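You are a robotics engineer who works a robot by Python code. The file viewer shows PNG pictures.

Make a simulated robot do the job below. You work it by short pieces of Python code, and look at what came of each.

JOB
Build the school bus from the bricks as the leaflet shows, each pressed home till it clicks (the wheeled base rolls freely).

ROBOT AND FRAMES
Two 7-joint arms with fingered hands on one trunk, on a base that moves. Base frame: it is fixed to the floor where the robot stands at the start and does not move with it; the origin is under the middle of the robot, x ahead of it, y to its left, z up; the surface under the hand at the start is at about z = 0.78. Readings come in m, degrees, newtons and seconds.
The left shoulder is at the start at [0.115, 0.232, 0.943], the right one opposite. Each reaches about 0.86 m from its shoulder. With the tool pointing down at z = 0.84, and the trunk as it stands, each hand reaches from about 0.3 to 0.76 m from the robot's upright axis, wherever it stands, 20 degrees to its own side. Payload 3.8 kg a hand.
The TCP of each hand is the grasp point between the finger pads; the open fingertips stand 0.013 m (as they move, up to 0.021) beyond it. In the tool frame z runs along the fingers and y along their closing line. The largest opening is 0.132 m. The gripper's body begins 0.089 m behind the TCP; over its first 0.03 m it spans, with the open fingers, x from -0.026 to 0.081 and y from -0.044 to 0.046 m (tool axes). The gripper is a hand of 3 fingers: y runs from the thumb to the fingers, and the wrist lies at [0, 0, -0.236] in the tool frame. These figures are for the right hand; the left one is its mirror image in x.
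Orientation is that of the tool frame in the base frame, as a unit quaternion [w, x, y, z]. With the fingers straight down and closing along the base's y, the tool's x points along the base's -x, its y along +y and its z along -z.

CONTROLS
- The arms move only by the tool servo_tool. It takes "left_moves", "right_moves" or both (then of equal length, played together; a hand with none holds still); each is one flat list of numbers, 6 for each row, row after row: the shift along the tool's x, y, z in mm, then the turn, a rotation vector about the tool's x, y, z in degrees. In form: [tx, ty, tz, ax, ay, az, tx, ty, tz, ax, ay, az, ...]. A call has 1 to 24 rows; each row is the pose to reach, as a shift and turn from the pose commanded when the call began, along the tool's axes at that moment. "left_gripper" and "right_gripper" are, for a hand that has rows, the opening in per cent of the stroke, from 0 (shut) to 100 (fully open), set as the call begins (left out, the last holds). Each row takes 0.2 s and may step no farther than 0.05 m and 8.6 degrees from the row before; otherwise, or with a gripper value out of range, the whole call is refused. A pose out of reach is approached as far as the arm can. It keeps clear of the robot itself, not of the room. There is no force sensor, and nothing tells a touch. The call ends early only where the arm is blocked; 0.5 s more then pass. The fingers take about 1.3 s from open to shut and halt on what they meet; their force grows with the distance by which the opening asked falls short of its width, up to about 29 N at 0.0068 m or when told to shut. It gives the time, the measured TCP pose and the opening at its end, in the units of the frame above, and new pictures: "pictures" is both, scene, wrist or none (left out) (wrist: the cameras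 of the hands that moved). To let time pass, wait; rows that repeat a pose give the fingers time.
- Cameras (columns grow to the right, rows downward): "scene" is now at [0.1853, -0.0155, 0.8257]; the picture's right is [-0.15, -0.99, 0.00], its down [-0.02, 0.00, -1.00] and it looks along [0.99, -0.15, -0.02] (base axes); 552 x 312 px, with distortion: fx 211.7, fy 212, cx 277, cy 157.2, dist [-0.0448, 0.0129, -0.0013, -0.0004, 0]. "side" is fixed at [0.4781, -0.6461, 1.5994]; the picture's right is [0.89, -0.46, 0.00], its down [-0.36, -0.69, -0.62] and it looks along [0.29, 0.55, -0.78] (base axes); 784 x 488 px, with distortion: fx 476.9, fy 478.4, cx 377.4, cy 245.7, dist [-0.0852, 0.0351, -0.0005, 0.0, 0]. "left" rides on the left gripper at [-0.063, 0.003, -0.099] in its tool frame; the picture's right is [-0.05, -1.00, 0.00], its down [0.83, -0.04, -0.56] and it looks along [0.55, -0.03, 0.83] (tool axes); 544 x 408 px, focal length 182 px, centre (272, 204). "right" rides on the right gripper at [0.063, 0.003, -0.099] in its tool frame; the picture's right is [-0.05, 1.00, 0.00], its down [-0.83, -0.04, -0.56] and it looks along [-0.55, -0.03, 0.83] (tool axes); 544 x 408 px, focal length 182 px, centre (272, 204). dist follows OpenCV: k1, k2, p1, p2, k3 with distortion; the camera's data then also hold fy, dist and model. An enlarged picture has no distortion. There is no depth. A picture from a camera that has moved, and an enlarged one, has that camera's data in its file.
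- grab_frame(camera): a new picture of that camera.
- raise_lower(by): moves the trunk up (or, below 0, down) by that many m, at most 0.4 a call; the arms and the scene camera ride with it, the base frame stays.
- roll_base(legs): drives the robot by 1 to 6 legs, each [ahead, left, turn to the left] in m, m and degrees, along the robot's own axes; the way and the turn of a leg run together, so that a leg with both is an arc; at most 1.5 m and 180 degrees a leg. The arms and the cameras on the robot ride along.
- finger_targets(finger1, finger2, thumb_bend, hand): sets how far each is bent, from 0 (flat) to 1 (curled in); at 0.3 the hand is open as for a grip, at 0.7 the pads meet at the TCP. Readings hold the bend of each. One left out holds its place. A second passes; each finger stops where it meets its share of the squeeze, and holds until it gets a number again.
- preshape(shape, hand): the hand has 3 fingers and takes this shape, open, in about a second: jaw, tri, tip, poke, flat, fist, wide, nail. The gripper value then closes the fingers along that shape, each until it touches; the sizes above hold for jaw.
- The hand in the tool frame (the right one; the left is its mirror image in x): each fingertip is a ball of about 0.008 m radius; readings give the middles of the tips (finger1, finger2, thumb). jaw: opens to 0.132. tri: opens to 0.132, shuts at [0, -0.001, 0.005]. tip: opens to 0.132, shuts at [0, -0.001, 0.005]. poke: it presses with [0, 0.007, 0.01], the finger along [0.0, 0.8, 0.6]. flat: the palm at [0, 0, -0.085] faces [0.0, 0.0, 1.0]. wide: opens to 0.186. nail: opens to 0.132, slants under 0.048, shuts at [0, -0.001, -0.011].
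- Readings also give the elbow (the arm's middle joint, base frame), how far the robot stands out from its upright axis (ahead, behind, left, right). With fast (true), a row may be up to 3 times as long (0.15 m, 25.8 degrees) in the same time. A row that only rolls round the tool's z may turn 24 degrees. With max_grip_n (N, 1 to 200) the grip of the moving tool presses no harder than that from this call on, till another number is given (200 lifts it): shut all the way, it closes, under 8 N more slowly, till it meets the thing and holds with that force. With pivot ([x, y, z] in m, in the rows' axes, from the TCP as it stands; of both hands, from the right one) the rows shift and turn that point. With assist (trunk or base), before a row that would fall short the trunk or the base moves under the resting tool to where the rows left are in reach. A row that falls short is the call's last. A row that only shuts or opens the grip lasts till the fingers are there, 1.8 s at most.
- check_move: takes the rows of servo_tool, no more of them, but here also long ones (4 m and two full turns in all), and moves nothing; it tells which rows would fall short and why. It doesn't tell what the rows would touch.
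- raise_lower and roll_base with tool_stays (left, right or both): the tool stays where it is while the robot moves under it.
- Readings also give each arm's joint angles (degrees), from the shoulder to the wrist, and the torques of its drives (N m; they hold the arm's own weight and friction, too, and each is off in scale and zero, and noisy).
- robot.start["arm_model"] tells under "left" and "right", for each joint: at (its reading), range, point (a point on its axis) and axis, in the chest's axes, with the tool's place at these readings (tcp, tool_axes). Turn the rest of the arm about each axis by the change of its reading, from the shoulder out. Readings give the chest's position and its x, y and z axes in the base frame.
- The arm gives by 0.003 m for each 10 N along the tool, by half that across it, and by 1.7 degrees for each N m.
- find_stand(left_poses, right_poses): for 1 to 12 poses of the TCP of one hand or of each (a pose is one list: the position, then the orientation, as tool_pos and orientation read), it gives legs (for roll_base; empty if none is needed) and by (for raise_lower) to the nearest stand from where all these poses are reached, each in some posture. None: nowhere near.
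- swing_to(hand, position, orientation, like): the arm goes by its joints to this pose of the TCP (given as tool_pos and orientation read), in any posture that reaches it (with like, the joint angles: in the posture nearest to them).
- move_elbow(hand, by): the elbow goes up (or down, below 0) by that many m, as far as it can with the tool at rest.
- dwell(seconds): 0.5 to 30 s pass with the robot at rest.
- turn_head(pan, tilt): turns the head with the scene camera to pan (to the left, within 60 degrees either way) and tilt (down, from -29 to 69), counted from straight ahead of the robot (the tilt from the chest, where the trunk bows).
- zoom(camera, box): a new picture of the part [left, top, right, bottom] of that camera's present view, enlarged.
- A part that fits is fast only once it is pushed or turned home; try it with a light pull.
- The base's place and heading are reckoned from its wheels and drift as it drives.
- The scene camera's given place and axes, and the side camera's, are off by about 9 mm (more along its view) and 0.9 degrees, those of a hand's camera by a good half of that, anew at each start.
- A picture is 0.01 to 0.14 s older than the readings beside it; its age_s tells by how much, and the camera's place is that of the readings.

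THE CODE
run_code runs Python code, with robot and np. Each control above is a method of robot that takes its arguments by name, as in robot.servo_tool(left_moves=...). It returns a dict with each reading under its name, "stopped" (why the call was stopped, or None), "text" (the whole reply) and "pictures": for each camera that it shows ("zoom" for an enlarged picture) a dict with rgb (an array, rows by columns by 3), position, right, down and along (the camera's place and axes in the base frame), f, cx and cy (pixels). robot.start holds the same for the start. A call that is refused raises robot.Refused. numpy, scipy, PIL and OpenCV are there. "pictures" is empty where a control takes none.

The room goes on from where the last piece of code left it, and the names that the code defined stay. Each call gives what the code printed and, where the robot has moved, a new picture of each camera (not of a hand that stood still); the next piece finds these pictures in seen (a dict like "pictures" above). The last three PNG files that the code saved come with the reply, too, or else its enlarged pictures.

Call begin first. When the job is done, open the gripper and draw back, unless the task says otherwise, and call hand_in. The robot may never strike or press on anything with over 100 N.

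Request:
begin()

```text
The code runs in /workdir/runs/start0.
time: 0.0
left_tool_pos: [0.4182, 0.1316, 0.999]
left_orientation: [0.0, -0.001, 1.0, -0.001]
left_width: 0.1318
left_shape: jaw
left_bend: [0.3, 0.3, 0.3]
left_fingertips: [[-0.0127, 0.0737, 0.0052], [0.0128, 0.0735, 0.0045], [-0.0009, -0.0751, 0.0035]]
left_joint angles: [150.1, 66.4, -61.9, 102.7, -54.6, 115.2, -8.7]
left_joint torques: [11.12, 1.22, 2.57, -2.46, -0.24, -0.05, 0.13]
left_elbow: [0.3517, 0.3845, 1.0955]
right_tool_pos: [0.5459, -0.2858, 1.0545]
right_orientation: [0.001, 0.0, 1.0, -0.001]
right_width: 0.1319
right_shape: jaw
right_bend: [0.3, 0.3, 0.3]
right_fingertips: [[0.0115, 0.0744, 0.0051], [-0.0119, 0.0738, 0.0049], [-0.0007, -0.0751, 0.0038]]
right_joint angles: [169.6, 9.0, 100.6, 64.7, 58.9, 115.2, 45.7]
right_joint torques: [12.94, 1.66, -3.91, -2.01, -0.04, 0.02, -0.07]
right_elbow: [0.341, -0.1213, 1.1502]
trunk travel left (down, up): [-0.225, 0.257]
robot x, y, heading: [-0.0046, -0.0006, 0.0]
stands out: [0.598, 0.301, 0.459, 0.372]
chest position: [0.0688, -0.0002, 0.9315]
chest axes: [[0.8015, 0.0, -0.598], [0.0, 1.0, 0.0], [0.598, 0.0, 0.8015]]
head pan, tilt: [-8.7, 1.0]
at 0 s; pictures: scene, right, left, side
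```

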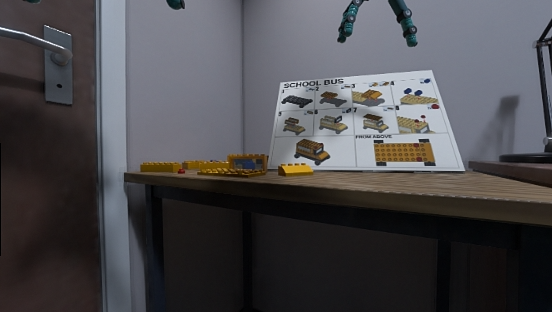

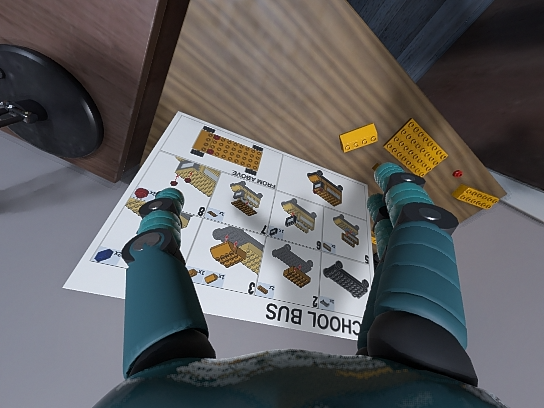

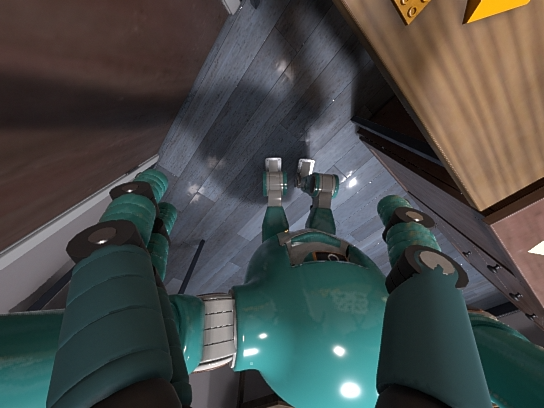

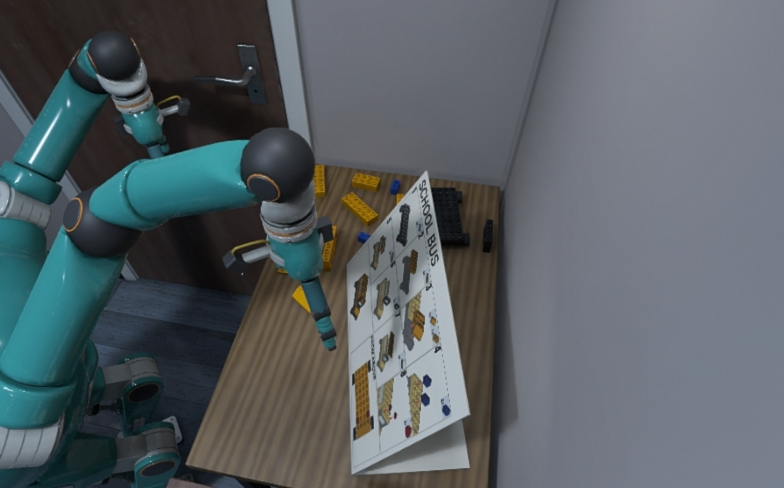

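```python
import json
print(robot.start.keys())
print(robot.start['arm_model'])
from PIL import Image
def save(p,name):
    Image.fromarray(p['rgb']).save(name)
r=robot.zoom(camera='scene', box=[265,60,475,180])
print({k:v for k,v in r['pictures']['zoom'].items() if k!='rgb'}, r['pictures']['zoom']['rgb'].shape)
save(r['pictures']['zoom'],'a.png')
r=robot.zoom(camera='right', box=[60,100,400,350])
Image.fromarray(r['pictures']['zoom']['rgb']).rotate(180).save('b.png')
r=robot.zoom(camera='side', box=[270,140,520,330])
save(r['pictures']['zoom'],'c.png')
```

```text
dict_keys(['stopped', 'text', 'time', 'left_tool_pos', 'left_orientation', 'left_width', 'left_shape', 'left_bend', 'left_fingertips', 'left_joint angles', 'left_joint torques', 'left_elbow', 'right_tool_pos', 'right_orientation', 'right_width', 'right_shape', 'right_bend', 'right_fingertips', 'right_joint angles', 'right_joint torques', 'right_elbow', 'trunk travel left (down, up)', 'robot x, y, heading', 'stands out', 'chest position', 'chest axes', 'head pan, tilt', 'pictures', 'arm_model'])
{'left': {'at': [150.06, 66.39, -61.93, 102.7, -54.56, 115.16, -8.72], 'range': [[-66.0, 170.0], [-23.0, 147.0], [-147.0, 147.0], [2.0, 144.0], [-164.0, 164.0], [-115.0, 115.0], [-172.0, 172.0]], 'point': [[0.02, 0.1739, 0.0], [0.0302, 0.2317, 0.0364], [0.0617, 0.2854, 0.1103], [0.1331, 0.3875, 0.3009], [0.1283, 0.3132, 0.3672], [0.0991, 0.1323, 0.4531], [0.132, 0.1322, 0.409]], 'axis': [[0.0, -0.9553, -0.2955], [-0.8666, -0.1475, 0.4768], [-0.3261, -0.5559, -0.7647], [0.9424, -0.2548, -0.2167], [0.1442, 0.8941, -0.424], [0.7923, 0.1524, 0.5908], [-0.5979, 0.0011, 0.8016]], 'slides': [False, False, False, False, False, False, False], 'tcp': [0.2404, 0.132, 0.2636], 'tool_axes': [[-0.8016, -0.0008, -0.5979], [0.0, 1.0,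 -0.0013], [0.5979, -0.0011, -0.8016]]}, 'right': {'at': [169.6, 8.99, 100.61, 64.66, 58.94, 115.16, 45.72], 'range': [[-66.0, 170.0], [-23.0, 147.0], [-147.0, 147.0], [2.0, 144.0], [-164.0, 164.0], [-115.0, 115.0], [-172.0, 172.0]], 'point': [[0.02, -0.1739, 0.0], [0.0237, -0.231, 0.0387], [0.041, -0.19, 0.1245], [0.0874, -0.1208, 0.3364], [0.1146, -0.1582, 0.4247], [0.1679, -0.2858, 0.5725], [0.2009, -0.2859, 0.5285]], 'axis': [[0.0, -0.9553, 0.2955], [0.9836, -0.0534, -0.1725], [0.1787, 0.424, 0.8879], [0.962, 0.114, -0.2481], [0.2631, -0.6306, 0.7302], [0.559, 0.7165, 0.4173], [0.5999, -0.002, -0.8001]], 'slides': [False, False, False, False, False, False, False], 'tcp': [0.3097, -0.2863, 0.3834], 'tool_axes': [[-0.8001, -0.0009, -0.5999], [0.0005, 1.0, -0.0021], [0.5999, -0.002, -0.8001]]}}
{'position': array([ 0.1853, -0.0155,  0.8257]), 'right': array([-0.1506, -0.9886,  0.    ]), 'down': array([-0.0168,  0.0026, -0.9999]), 'along': array([ 0.9884, -0.1506, -0.017 ]), 'f': 537.0, 'cx': 31.0, 'cy': 254.0, 'age_s': 0.026} (315, 552, 3)
at 0 s; pictures: a.png, b.png, c.png
```

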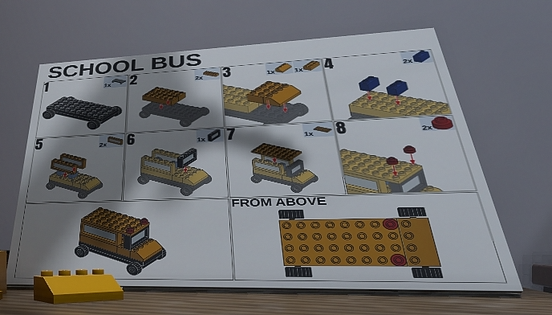

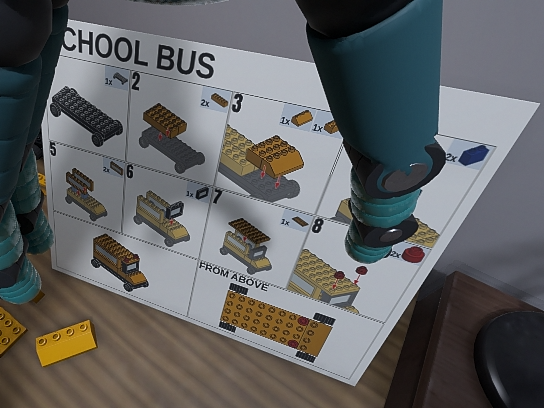

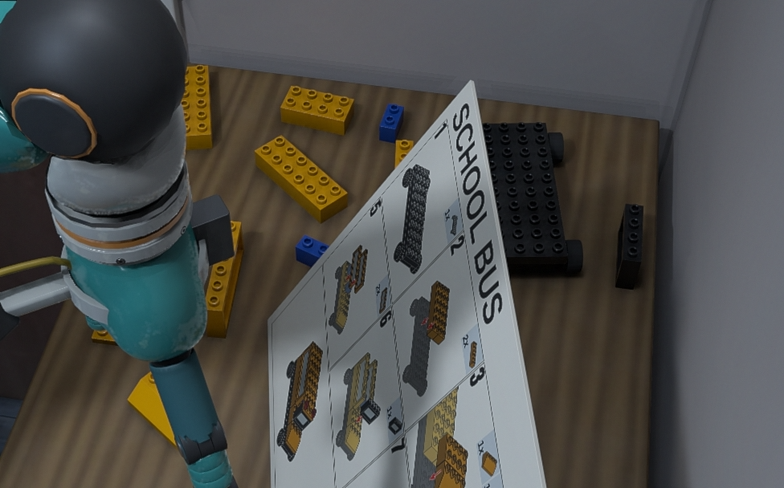

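```python
def z(cam,box,name,rot=0):
    r=robot.zoom(camera=cam, box=box)
    p=r['pictures']['zoom']
    im=Image.fromarray(p['rgb'])
    if rot: im=im.rotate(rot,expand=True)
    if name: im.save(name)
    return p,im
def mosaic(ims,cols,name,scale=1):
    w=max(i.width for i in ims);h=max(i.height for i in ims)
    rows=(len(ims)+cols-1)//cols
    M=Image.new('RGB',(w*cols,h*rows))
    for k,i in enumerate(ims): M.paste(i,((k%cols)*w,(k//cols)*h))
    if scale!=1: M=M.resize((int(M.width*scale),int(M.height*scale)),Image.LANCZOS)
    M.save(name)
ims=[z('scene',b,None)[1] for b in ([275,82,355,127],[345,75,440,127],[272,105,360,150],[350,100,445,150])]
mosaic(ims,2,'a.png',1.5)
ims=[z('scene',b,None)[1] for b in ([275,130,355,175],[360,130,450,178])]
mosaic(ims,2,'b.png',1.5)
ims=[z('scene',b,None)[1] for b in ([130,140,230,190],[215,140,325,190])]
mosaic(ims,2,'c.png',1.5)
```

```text
at 0 s; pictures: a.png, b.png, c.png
```

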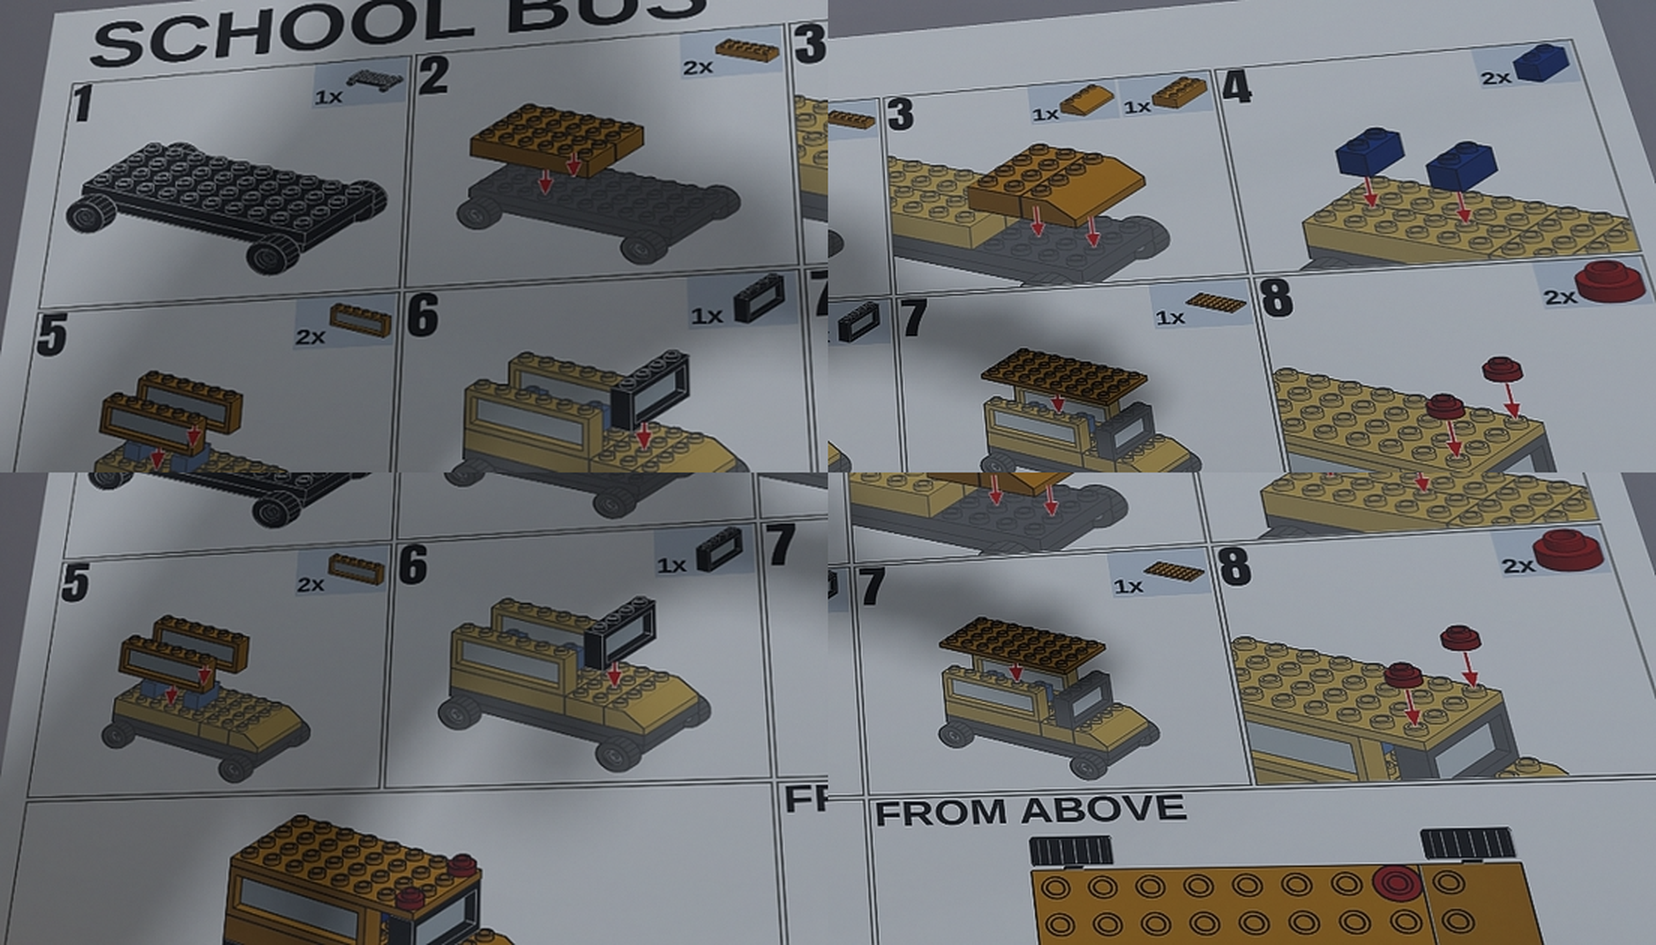

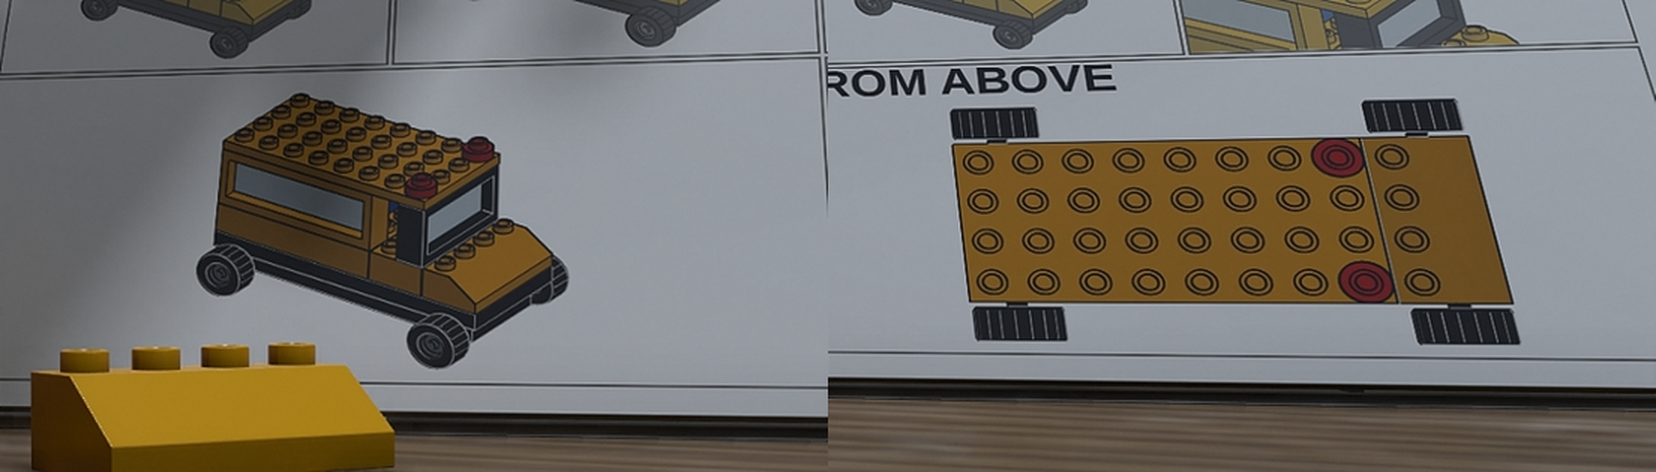

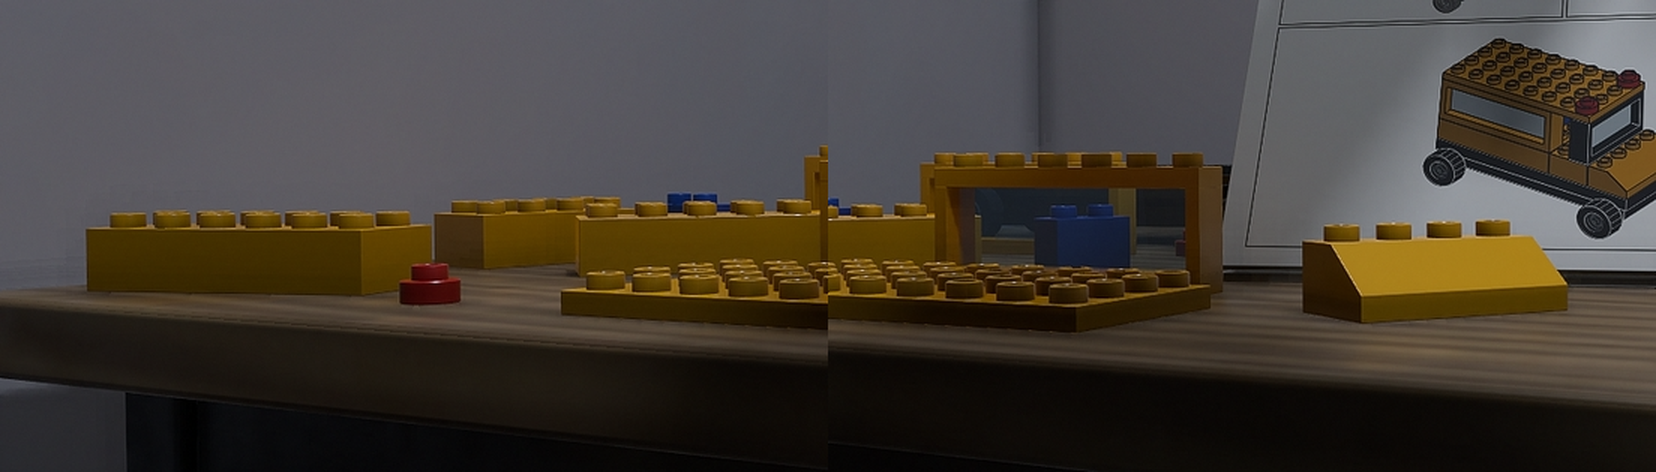

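```python
import cv2
from scipy.spatial.transform import Rotation as Rot
for k,p in robot.start['pictures'].items():
    print(k,{a:b for a,b in p.items() if a!='rgb'})
def ray(p,u,v):
    f=p['f'];fy=p.get('fy',f)
    if p.get('dist') is not None and np.any(np.array(p['dist'])!=0):
        K=np.array([[f,0,p['cx']],[0,fy,p['cy']],[0,0,1.]])
        x,y=cv2.undistortPoints(np.array([[[u,v]]],float),K,np.array(p['dist'],float))[0,0]
    else:
        x=(u-p['cx'])/f;y=(v-p['cy'])/fy
    d=x*np.array(p['right'])+y*np.array(p['down'])+np.array(p['along'])
    return np.array(p['position']),d/np.linalg.norm(d)
def hit(p,u,v,zz):
    o,d=ray(p,u,v); return o+d*(zz-o[2])/d[2]
S=robot.start['pictures']['side']
for n,(u,v) in dict(tfl=(187,463),tbr=(503,186),tb=(490,485),tfar=(316,164),leaf1=(347,264),leaf2=(353,472),leaf3=(470,467),chassis=(450,220),wind=(487,240),slope=(303,300),b24=(366,182),b26=(360,208)).items():
    print(n,hit(S,u,v,0.78).round(3))
ims=[z('scene',b,None)[1] for b in ([392,80,442,108],[350,84,400,112],[275,110,325,138],[312,108,362,136])]
mosaic(ims,2,'a.png',1.6)
```

```text
scene {'position': array([ 0.1853, -0.0155,  0.8257]), 'right': array([-0.1506, -0.9886,  0.    ]), 'down': array([-0.0168,  0.0026, -0.9999]), 'along': array([ 0.9884, -0.1506, -0.017 ]), 'f': 211.7, 'cx': 277.0, 'cy': 157.2, 'fy': 212.0, 'dist': array([-0.0448,  0.0129, -0.0013, -0.0004,  0.    ]), 'model': 'radial', 'age_s': 0.026}
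right {'position': array([ 0.482 , -0.2823,  1.1511]), 'right': array([ 0.0502,  0.9987, -0.0014]), 'down': array([ 0.8289, -0.0408,  0.5578]), 'along': array([ 0.557 , -0.0292, -0.83  ]), 'f': 182.2, 'cx': 272.0, 'cy': 204.0, 'age_s': 0.033}
left {'position': array([0.481 , 0.135 , 1.0973]), 'right': array([ 5.210e-02, -9.986e-01,  5.000e-04]), 'down': array([-0.8302, -0.0431,  0.5558]), 'along': array([-0.555 , -0.0294, -0.8313]), 'f': 182.2, 'cx': 272.0, 'cy': 204.0, 'age_s': 0.036}
side {'position': array([ 0.4781, -0.6461,  1.5994]), 'right': array([ 0.8871, -0.4615,  0.    ]), 'down': array([-0.3605, -0.693 , -0.6243]), 'along': array([ 0.2881,  0.5538, -0.7812]), 'f': 476.9, 'cx': 377.4, 'cy': 245.7, 'fy': 478.4, 'dist': array([-0.0852,  0.0351, -0.0005,  0.    ,  0.    ]), 'model': 'radial', 'age_s': 0.045}
tfl [ 0.291 -0.326  0.78 ]
tbr [ 1.141 -0.042  0.78 ]
tb [ 0.715 -0.582  0.78 ]
tfar [0.764 0.244 0.78 ]
leaf1 [ 0.7   -0.079  0.78 ]
leaf2 [ 0.53  -0.462  0.78 ]
leaf3 [ 0.702 -0.543  0.78 ]
chassis [ 0.963 -0.075  0.78 ]
wind [ 1.005 -0.164  0.78 ]
slope [ 0.582 -0.12   0.78 ]
b24 [0.848 0.126 0.78 ]
b26 [0.796 0.054 0.78 ]
at 0 s; pictures: a.png
```

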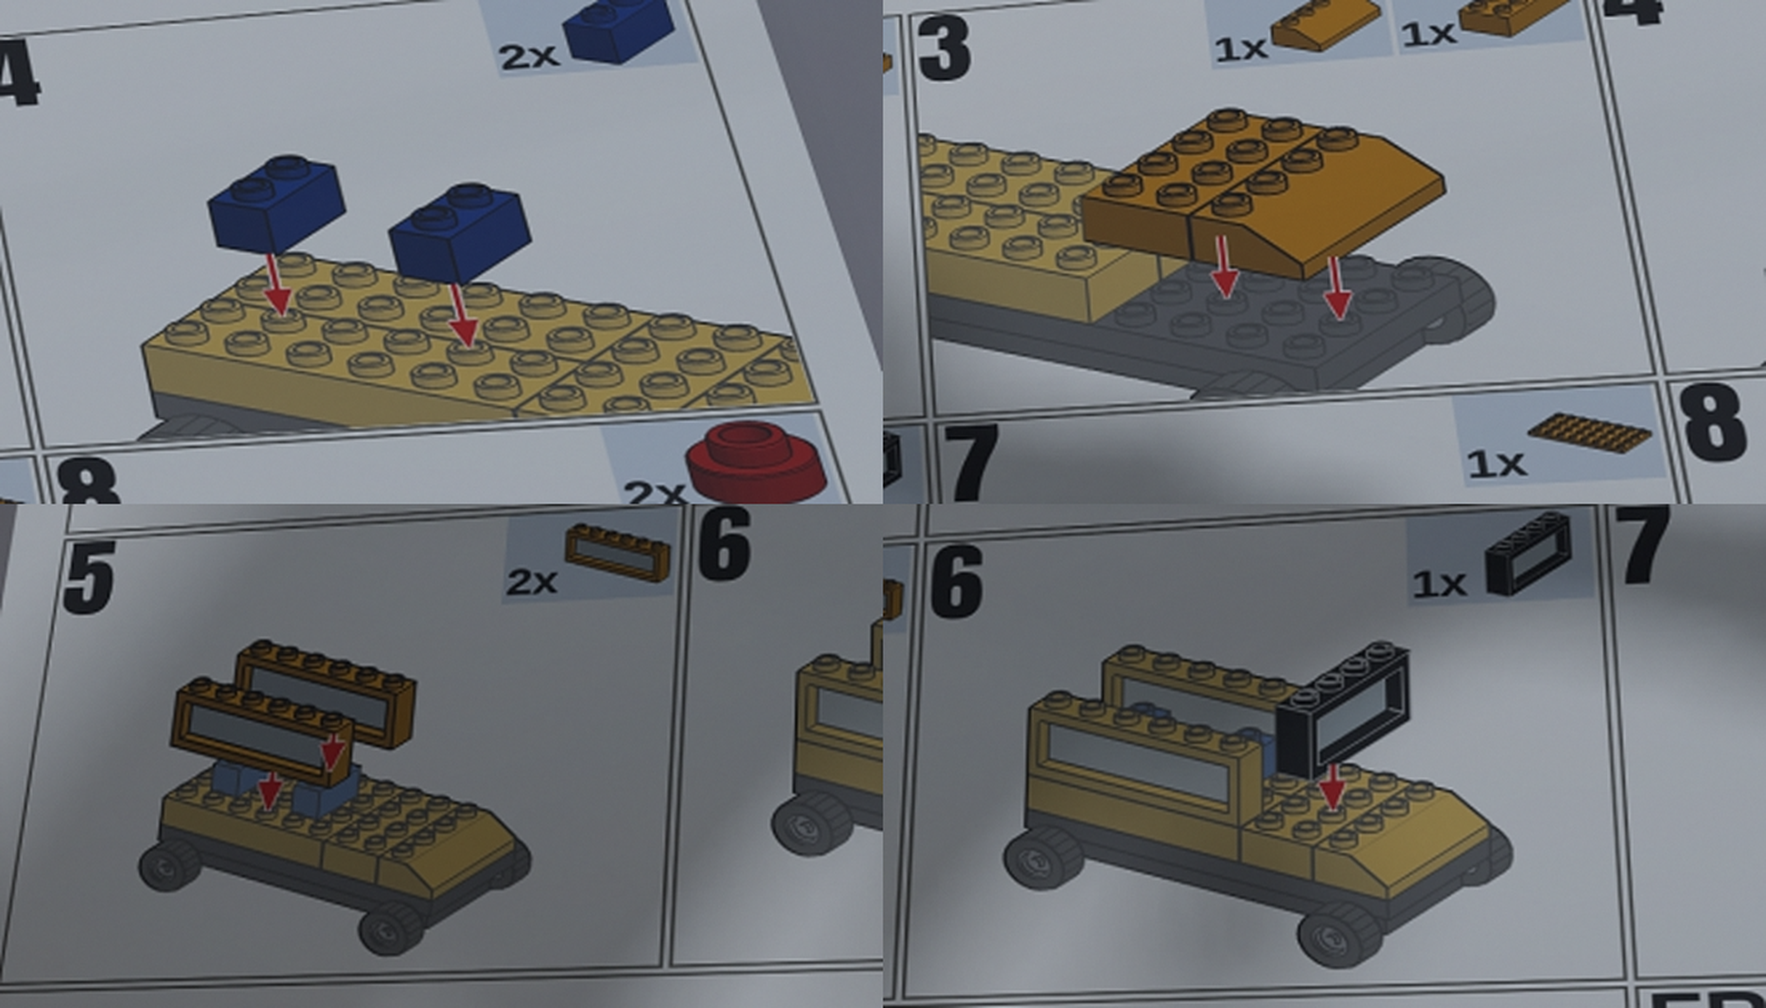

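```python
r=robot.raise_lower(by=0.2)
print(r['text'])
ims=[]
for pan,tilt in [(0,25),(50,20),(-55,20),(0,65)]:
    r=robot.turn_head(pan=pan,tilt=tilt)
    p=r['pictures']['scene']; ims.append(Image.fromarray(p['rgb']))
    print({a:b for a,b in p.items() if a!='rgb'})
mosaic(ims,2,'a.png',1.5)
r=robot.turn_head(pan=0,tilt=20)
```

```text
time: 3.0
left_tool_pos: [0.4198, 0.1326, 1.1987]
left_orientation: [-0.002, 0.0, 1.0, 0.0]
left_width: 0.1318
left_shape: jaw
left_bend: [0.3, 0.3, 0.3]
left_fingertips: [[-0.0127, 0.0737, 0.0052], [0.0128, 0.0735, 0.0045], [-0.0009, -0.0751, 0.0035]]
left_joint angles: [131.3, 60.9, -61.4, 93.7, -59.5, 115.2, -17.4]
left_joint torques: [12.37, 3.2, 3.36, -1.88, -0.14, -0.13, 0.16]
left_elbow: [0.3162, 0.3733, 1.2908]
right_tool_pos: [0.5479, -0.2875, 1.2529]
right_orientation: [0.0, -0.001, 1.0, -0.002]
right_width: 0.1319
right_shape: jaw
right_bend: [0.3, 0.3, 0.3]
right_fingertips: [[0.0115, 0.0744, 0.0051], [-0.0119, 0.0738, 0.0049], [-0.0007, -0.0751, 0.0038]]
right_joint angles: [151.8, 15.4, 110.6, 47.2, 60.8, 115.5, 57.1]
right_joint torques: [14.44, 2.65, -3.09, -1.62, -0.04, -0.02, -0.12]
right_elbow: [0.3145, -0.1654, 1.3479]
trunk travel left (down, up): [-0.425, 0.057]
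robot x, y, heading: [-0.0045, -0.0006, 0.0]
stands out: [0.599, 0.28, 0.447, 0.372]
chest position: [0.0257, -0.0002, 1.1259]
chest axes: [[0.9364, 0.0, -0.3509], [0.0, 1.0, 0.0], [0.3509, 0.0, 0.9364]]
head pan, tilt: [-8.7, 1.0]
{'position': array([ 2.060e-01, -1.000e-04,  9.883e-01]), 'right': array([-7.e-04, -1.e+00,  0.e+00]), 'down': array([-4.217e-01,  3.000e-04, -9.068e-01]), 'along': array([ 9.068e-01, -6.000e-04, -4.217e-01]), 'f': 211.7, 'cx': 277.0, 'cy': 157.2, 'fy': 212.0, 'dist': array([-0.0448,  0.0129, -0.0013, -0.0004,  0.    ]), 'model': 'radial', 'age_s': 0.049}
{'position': array([0.1756, 0.0753, 0.9973]), 'right': array([ 0.7163, -0.6978,  0.    ]), 'down': array([-0.2389, -0.2452, -0.9396]), 'along': array([ 0.6556,  0.673 , -0.3423]), 'f': 211.7, 'cx': 277.0, 'cy': 157.2, 'fy': 212.0, 'dist': array([-0.0448,  0.0129, -0.0013, -0.0004,  0.    ]), 'model': 'radial', 'age_s': 0.043}
{'position': array([ 0.1755, -0.0755,  0.9973]), 'right': array([-0.7177, -0.6964,  0.    ]), 'down': array([-0.2384,  0.2457, -0.9396]), 'along': array([ 0.6543, -0.6743, -0.3423]), 'f': 211.7, 'cx': 277.0, 'cy': 157.2, 'fy': 212.0, 'dist': array([-0.0448,  0.0129, -0.0013, -0.0004,  0.    ]), 'model': 'radial', 'age_s': 0.041}
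{'position': array([ 1.790e-01, -2.000e-04,  9.362e-01]), 'right': array([-0.0025, -1.    ,  0.    ]), 'down': array([-0.8404,  0.0021, -0.5419]), 'along': array([ 0.5419, -0.0014, -0.8404]), 'f': 211.7, 'cx': 277.0, 'cy': 157.2, 'fy': 212.0, 'dist': array([-0.0448,  0.0129, -0.0013, -0.0004,  0.    ]), 'model': 'radial', 'age_s': 0.034}
at 11 s; pictures: scene, right, left, side, a.png
```

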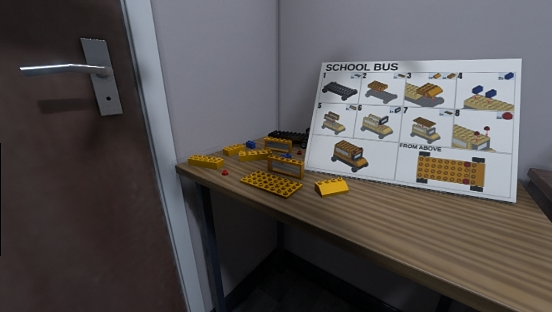

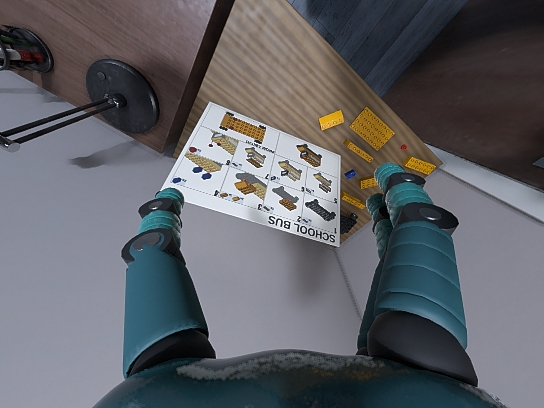

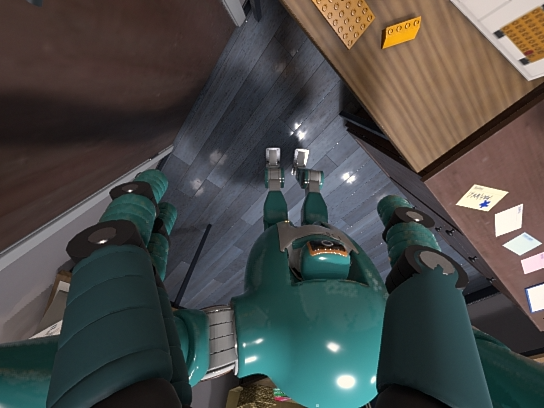

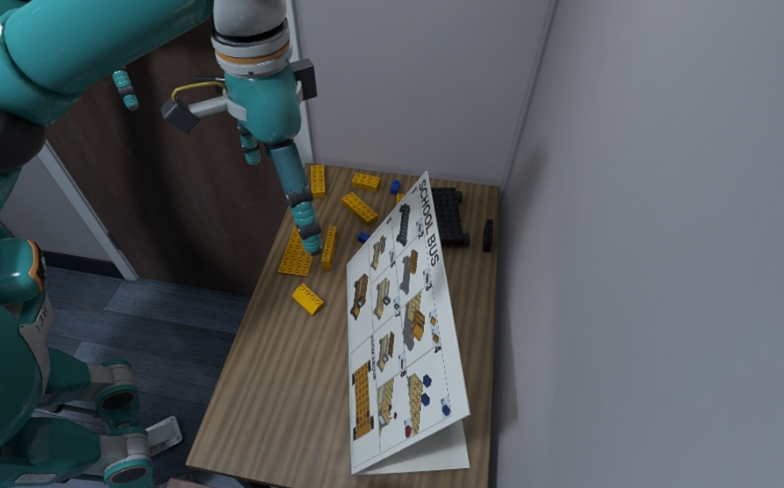

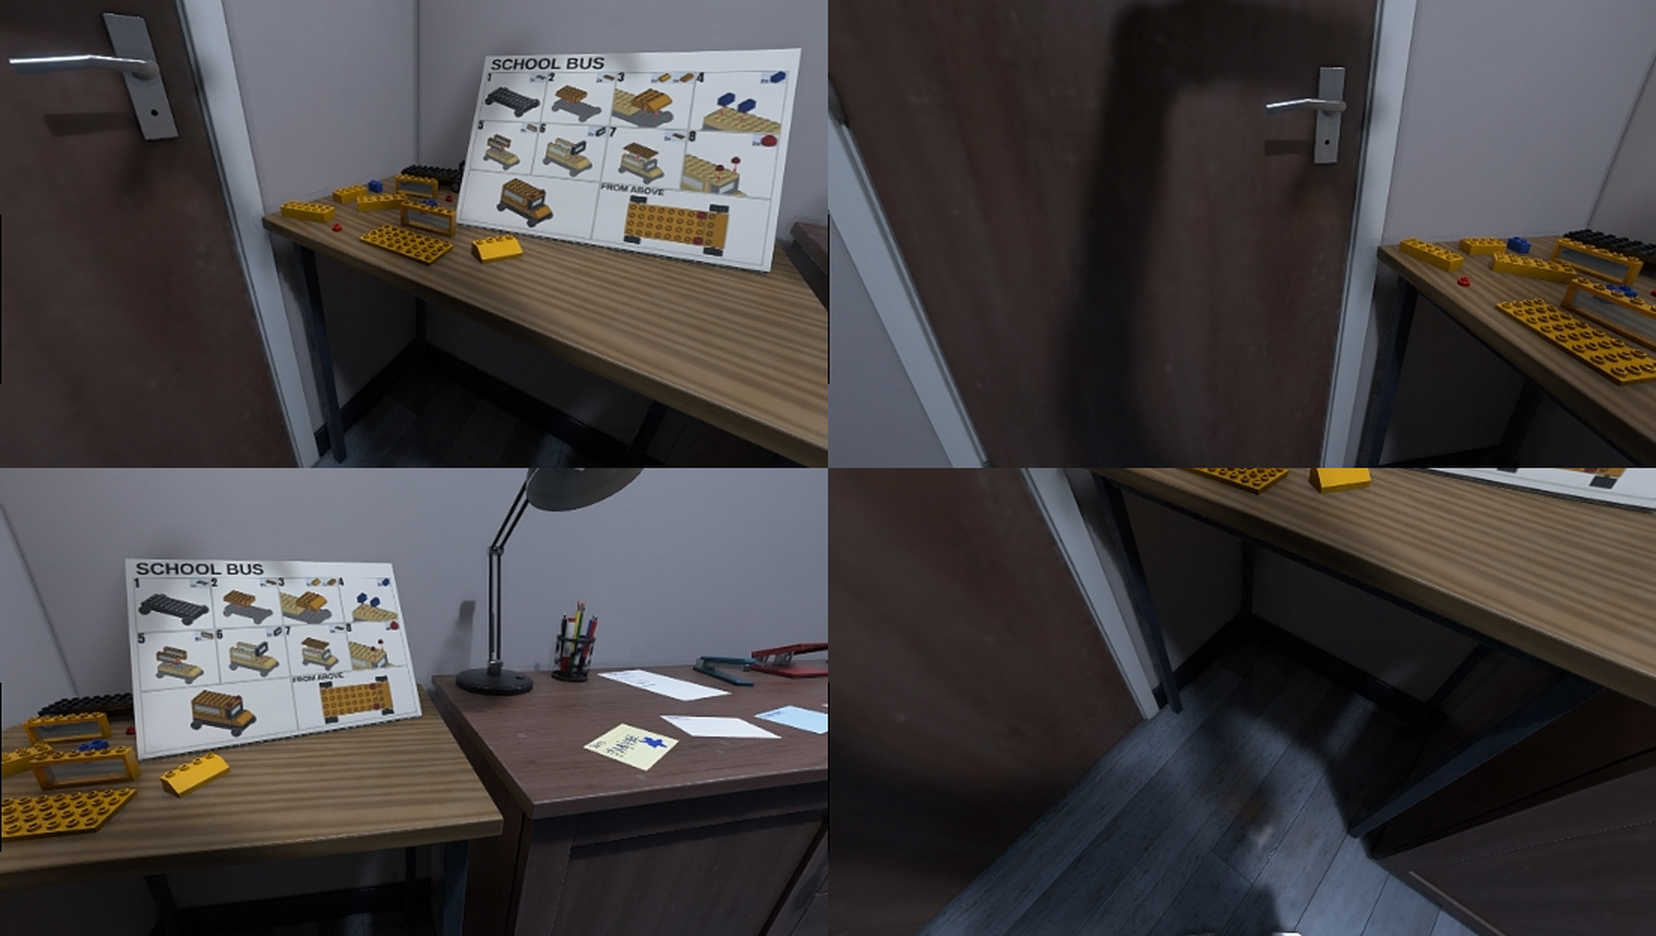

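```python
lib = r'''
import numpy as np, cv2, pickle
from PIL import Image, ImageDraw
from scipy.spatial.transform import Rotation as Rot
from scipy.optimize import least_squares
np.set_printoptions(precision=4,suppress=True,linewidth=150)
ST={}
def upd(r):
    for k,v in r.items():
        if k not in('pictures','text'): ST[k]=v
    if r.get('stopped'): print('STOPPED:',r['stopped'])
    return r
def q2R(q): return Rot.from_quat([q[1],q[2],q[3],q[0]]).as_matrix()
def R2q(R):
    q=Rot.from_matrix(R).as_quat(); return [float(q[3]),float(q[0]),float(q[1]),float(q[2])]
def pose(h): return np.array(ST[h+'_tool_pos'],float),q2R(ST[h+'_orientation'])
def Rz(a): return Rot.from_euler('z',a,degrees=True).as_matrix()
def Rx(a): return Rot.from_euler('x',a,degrees=True).as_matrix()
def Ry(a): return Rot.from_euler('y',a,degrees=True).as_matrix()
R0=np.diag([-1.,1,-1])
def down(yaw): return Rz(yaw)@R0
def yaw_of(R): return np.degrees(np.arctan2(-R[1,0]-R[0,1],-R[0,0]+R[1,1]))
def rows_to(h,p,R,step=0.03,astep=7,hold=0):
    p0,Rc=pose(h)
    d=Rc.T@(np.array(p)-p0); rv=Rot.from_matrix(Rc.T@R).as_rotvec(degrees=True)
    n=int(max(1,np.ceil(np.linalg.norm(d)/step),np.ceil(np.linalg.norm(rv)/astep)))
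    rows=[list(d*1000*k/n)+list(rv*k/n) for k in range(1,n+1)]
    return rows+[rows[-1]]*hold
def servo(h,rows,grip=None,**kw):
    a={h+'_moves':[float(x) for r in rows for x in r]}
    if grip is not None: a[h+'_gripper']=float(grip)
    return upd(robot.servo_tool(**a,**kw))
def goto(h,p,R=None,step=0.03,astep=7,grip=None,**kw):
    if R is None: R=pose(h)[1]
    for it in range(6):
        rows=rows_to(h,p,R,step,astep)
        last=len(rows)<=24
        r=servo(h,rows[:24],grip,**kw)
        if last or r.get('stopped'): break
    p1,R1=pose(h)
    e=np.linalg.norm(p1-p); ea=np.degrees(Rot.from_matrix(R1.T@R).magnitude())
    if e>0.003 or ea>1.5: print('goto err mm',((p1-p)*1000).round(1),'deg',round(ea,1))
    return r
def move(h,d,step=0.03,grip=None,**kw):
    p,R=pose(h); return goto(h,p+np.array(d),R,step,grip=grip,**kw)
def chk(h,poses):
    p0,Rc=pose(h); rows=[]
    for p,R in poses:
        rows+=list(Rc.T@(np.array(p)-p0)*1000)+list(Rot.from_matrix(Rc.T@R).as_rotvec(degrees=True))
    return robot.check_move(**{h+'_moves':[float(x) for x in rows]})['text']
def show(h):
    p,R=pose(h)
    print(h,'p',p,'tab',toT(p),'yaw',round(yaw_of(R),1),'z',R[:,2].round(3),'w',ST[h+'_width'],'J',ST[h+'_joint angles'],'elb(tab)',toT(ST[h+'_elbow']))
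def tri(obs):
    A=np.zeros((3,3));b=np.zeros(3)
    for p,u,v in obs:
        o,d=ray(p,u,v); M=np.eye(3)-np.outer(d,d); A+=M;b+=M@o
    return np.linalg.solve(A,b)
def proj(p,X):
    X=np.atleast_2d(X)-np.array(p['position'])
    x=X@p['right'];y=X@p['down'];zz=X@p['along']
    x=x/zz;y=y/zz
    if p.get('dist') is not None:
        k1,k2,p1,p2,k3=p['dist'];r2=x*x+y*y;g=1+k1*r2+k2*r2*r2+k3*r2**3
        x,y=x*g+2*p1*x*y+p2*(r2+2*x*x),y*g+p1*(r2+2*y*y)+2*p2*x*y
    return np.stack([p['f']*x+p['cx'],p.get('fy',p['f'])*y+p['cy']],1)
TA=np.array([0.764,0.244,0]);TH=-38.5
def toT(p): return (Rz(-TH)@(np.array(p)-TA)).round(4)
def frT(u,v,z): return TA+Rz(TH)@np.array([u,v,z])
'''
exec(lib)
upd(r)
SC=seen['scene'];SD=seen['side'];RW=seen['right'];S0=robot.start['pictures']['scene']
for n,obs in dict(leafTL=[(SC,322,61),(SD,427,171),(RW,339,246),(S0,279,76)],leafTR=[(SC,521,59),(SD,470,414),(S0,431,69)],
  leafBL=[(SC,306,169),(SD,347,264),(RW,340,155)],leafBR=[(SC,516,202),(SD,353,472),(RW,210,102)],
  handle=[(SC,21,70),(robot.start['pictures']['side'],191,79)],plateTR=[(SC,105,41),(robot.start['pictures']['side'],257,45),(S0,72,35)],
  corner=[(SC,175,166),(S0,125,172)],tblR=[(SD,187,463),(seen['left'],418,172)]).items():
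    X=tri(obs);print(n,X,toT(X),[ (proj(p,X)[0]-[u,v]).round(1) for p,u,v in obs])
print(toT([0,0,0]))
print(robot.find_stand(right_poses=[list(frT(0.443,-0.169,0.82))+R2q(down(TH))])['text'])
print(robot.find_stand(left_poses=[list(frT(0.443,-0.169,0.82))+R2q(down(TH+180))])['text'])
```

```text
leafTL [ 0.8294 -0.1305  1.0469] [ 0.2843 -0.2524  1.0469] [array([ 3.2, -0.3]), array([-6.8, -6.4]), array([3.6, 3.5]), array([3.4, 5.8])]
leafTR [ 0.6722 -0.5152  1.045 ] [ 0.4008 -0.6513  1.045 ] [array([ 5.5, -1.6]), array([  1.2, -12.3]), array([2.9, 2.5])]
leafBL [ 0.6953 -0.0767  0.7825] [ 0.1459 -0.2937  0.7825] [array([1.5, 1.6]), array([-2.5, -0.9]), array([-0.1,  2.1])]
leafBR [ 0.5294 -0.4561  0.7835] [ 0.2522 -0.694   0.7835] [array([7.5, 3.5]), array([-1.7, -3.6]), array([0.5, 3.7])]
handle [0.5429 0.387  1.0136] [-0.2621 -0.0257  1.0136] [array([0.7, 0.4]), array([-0.3, -0.2])]
plateTR [0.693  0.3532 1.0756] [-0.1236  0.0413  1.0756] [array([2.7, 0.5]), array([-3.1, -2.3]), array([1. , 2.6])]
corner [0.7282 0.2711 0.7816] [-0.0449 -0.0011  0.7816] [array([ 1. , -0.2]), array([-1.3,  0. ])]
tblR [ 0.2836 -0.3234  0.7775] [-0.0227 -0.7431  0.7775] [array([-4.3,  1. ]), array([ 0.9, -2.2])]
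[-0.446  -0.6666  0.    ]
legs: [[0.45, 0.075, 0.0]]
by: 0.0
legs: [[0.3, 0.0, 0.0], [0.0, 0.0, -60.0]]
by: -0.1
at 11 s; pictures: scene, side
```

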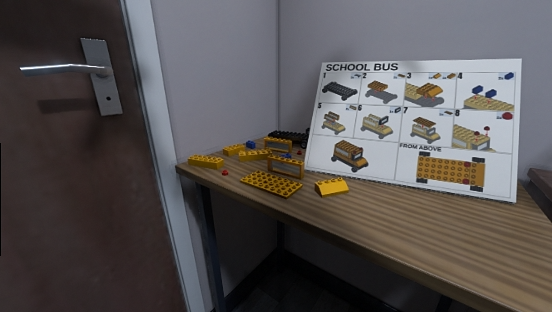

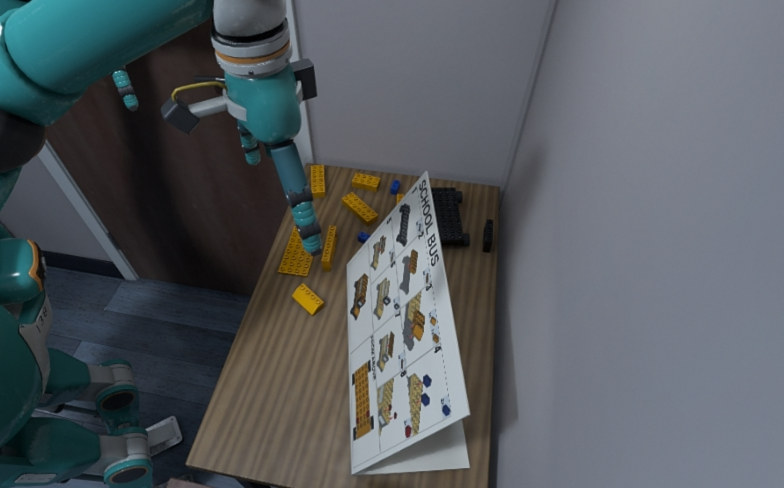

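```python
TA=np.array([0.728,0.271,0]);TH=-36.8
print(chk('right',[([0.56,-0.08,1.15],down(0)),([0.58,-0.06,1.0],down(0))]))
goto('right',[0.54,-0.1,1.15],down(0))
goto('right',[0.58,-0.06,1.0],down(0))
show('right');show('left')
z('right',[200,60,480,270],'a.png',180)
```

```text
every row is in reach
right fingertips at the last pose, as now bent (base frame): [[0.567, 0.015, 0.995], [0.591, 0.015, 0.995], [0.579, -0.134, 0.996]]
goto err mm [-1.1  2.5  3.2] deg 0.2
goto err mm [ 0.8 -2.4 -6.6] deg 0.1
right p [ 0.5808 -0.0624  0.9934] tab [ 0.0818 -0.3551  0.9934] yaw -0.0 z [-0.002  0.    -1.   ] w 0.1319 J [140.0, -20.8, 121.3, 68.1, 79.6, 93.6, 73.0] elb(tab) [-0.1857 -0.4837  1.2049]
left p [0.4189 0.1328 1.1995] tab [-0.1647 -0.2958  1.1995] yaw -0.0 z [ 0.    -0.002 -1.   ] w 0.1318 J [131.6, 60.9, -61.3, 93.7, -59.5, 115.4, -17.2] elb(tab) [-0.3905 -0.162   1.2956]
at 14 s; pictures: scene, right, side, a.png
```

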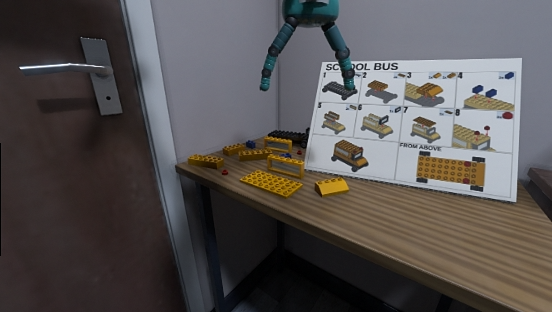

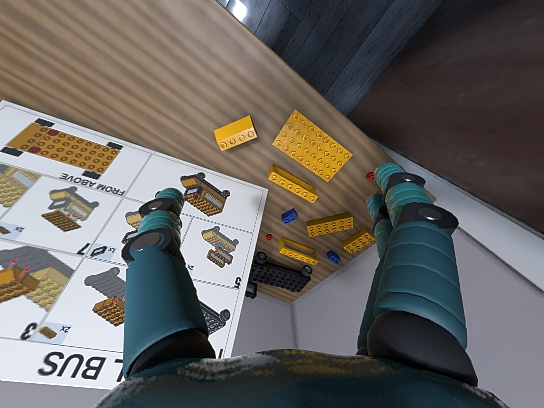

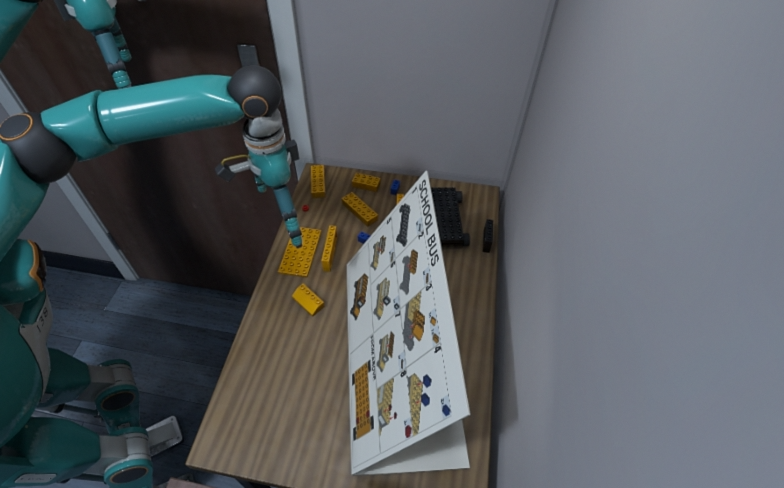

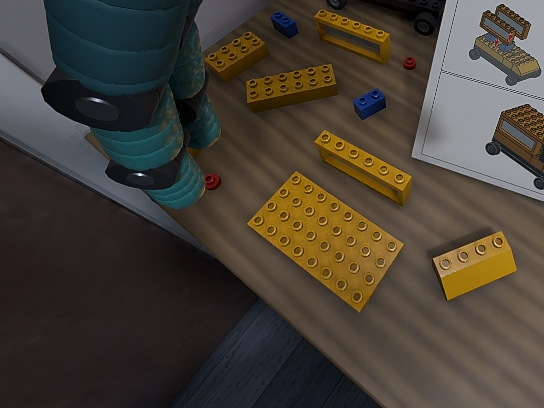

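```python
for i in range(2):
    r=upd(robot.dwell(seconds=0.5)); print(r['time'],r['right_tool_pos'],r['right_orientation'])
ims=[]
for sh in ['tip','tri','nail','poke','jaw']:
    r=upd(robot.preshape(shape=sh,hand='right'))
    print(sh,r['right_fingertips'],r['right_width'],r['right_bend'])
    for g in ([50,12,0] if sh!='poke' else [0]):
        r=servo('right',[[0]*6],grip=g)
        print('   ',g,r['right_fingertips'],r['right_width'],r['right_bend'])
        if g==12 or sh=='poke':
            ims.append(z('scene',[255,0,365,110],None)[1].resize((330,330)))
            ims.append(z('right',[172,110,372,310],None,180)[1].resize((330,330)))
mosaic(ims,4,'a.png')
print(r['right_tool_pos'],r['right_orientation'])
```

```text
15.0 [0.5809, -0.0623, 0.9939] [-0.001, 0.0, 1.0, 0.0]
15.5 [0.5798, -0.0614, 0.9935] [-0.001, 0.0, 1.0, 0.0]
tip [[0.0115, 0.0744, 0.0051], [-0.0119, 0.0738, 0.0049], [-0.0007, -0.0751, 0.0038]] 0.1319 [0.3, 0.3, 0.3]
    50 [[0.0119, 0.0383, 0.0048], [-0.0119, 0.038, 0.0044], [-0.0002, -0.0407, 0.0032]] 0.0614 [0.52, 0.52, 0.51]
    12 [[0.0127, 0.0143, 0.0052], [-0.012, 0.0138, 0.0045], [0.0002, -0.0155, 0.0027]] 0.0154 [0.67, 0.67, 0.65]
    0 [[0.0118, 0.0029, 0.003], [-0.0123, 0.0031, 0.0032], [-0.0001, -0.0006, 0.0009]] 0.0 [0.72, 0.72, 0.72]
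tri [[0.0119, 0.0688, 0.0073], [-0.0119, 0.0689, 0.0071], [0.0002, -0.0677, 0.0067]] 0.1227 [0.32, 0.32, 0.33]
    50 [[0.0121, 0.04, 0.0052], [-0.0111, 0.0403, 0.0046], [-0.0004, -0.0431, 0.0053]] 0.0664 [0.5, 0.5, 0.5]
    12 [[0.0127, 0.0151, 0.0051], [-0.0119, 0.0151, 0.0046], [-0.0011, -0.0164, 0.004]] 0.0159 [0.66, 0.66, 0.65]
    0 [[0.0123, 0.001, 0.0046], [-0.0116, 0.0005, 0.0042], [-0.0003, -0.004, 0.0026]] 0.0 [0.73, 0.73, 0.71]
nail [[0.0115, 0.0697, 0.0067], [-0.0117, 0.0686, 0.0071], [0.0005, -0.0688, 0.0075]] 0.1318 [0.33, 0.33, 0.32]
    50 [[0.0122, 0.0383, 0.001], [-0.0119, 0.0381, 0.0011], [-0.0002, -0.0389, 0.001]] 0.0665 [0.52, 0.52, 0.46]
    12 [[0.0122, 0.0139, -0.011], [-0.0118, 0.0139, -0.0109], [0.0001, -0.0169, -0.0123]] 0.0154 [0.72, 0.72, 0.54]
    0 [[0.0118, 0.0024, -0.0115], [-0.0127, 0.0023, -0.0118], [0.0003, -0.0034, -0.0137]] 0.0 [0.78, 0.78, 0.89]
poke [[0.0122, 0.0139, -0.0178], [-0.0123, 0.0136, -0.0182], [0.0003, 0.0262, -0.0144]] 0.0 [0.73, 0.73, 1.0]
    0 [[0.0127, 0.0153, -0.0202], [-0.0117, 0.0165, -0.0193], [0.0001, 0.0277, -0.017]] 0.0 [0.73, 0.73, 1.0]
jaw [[0.012, 0.0719, 0.0052], [-0.0122, 0.0718, 0.0056], [-0.0002, -0.0697, 0.0051]] 0.1297 [0.31, 0.31, 0.31]
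    50 [[0.0115, 0.0401, 0.0058], [-0.0121, 0.0403, 0.0043], [-0.0002, -0.0443, 0.0041]] 0.0668 [0.51, 0.51, 0.49]
    12 [[0.0123, 0.0143, 0.0055], [-0.0118, 0.0152, 0.0045], [-0.0001, -0.0148, 0.0045]] 0.0144 [0.66, 0.66, 0.66]
    0 [[0.012, 0.0034, 0.0033], [-0.0116, 0.0027, 0.0043], [-0.0001, -0.0045, 0.0015]] 0.0 [0.72, 0.72, 0.71]
[0.5798, -0.0614, 0.9935] [-0.001, 0.0, 1.0, 0.0]
at 41 s; pictures: scene, right, side, a.png
```

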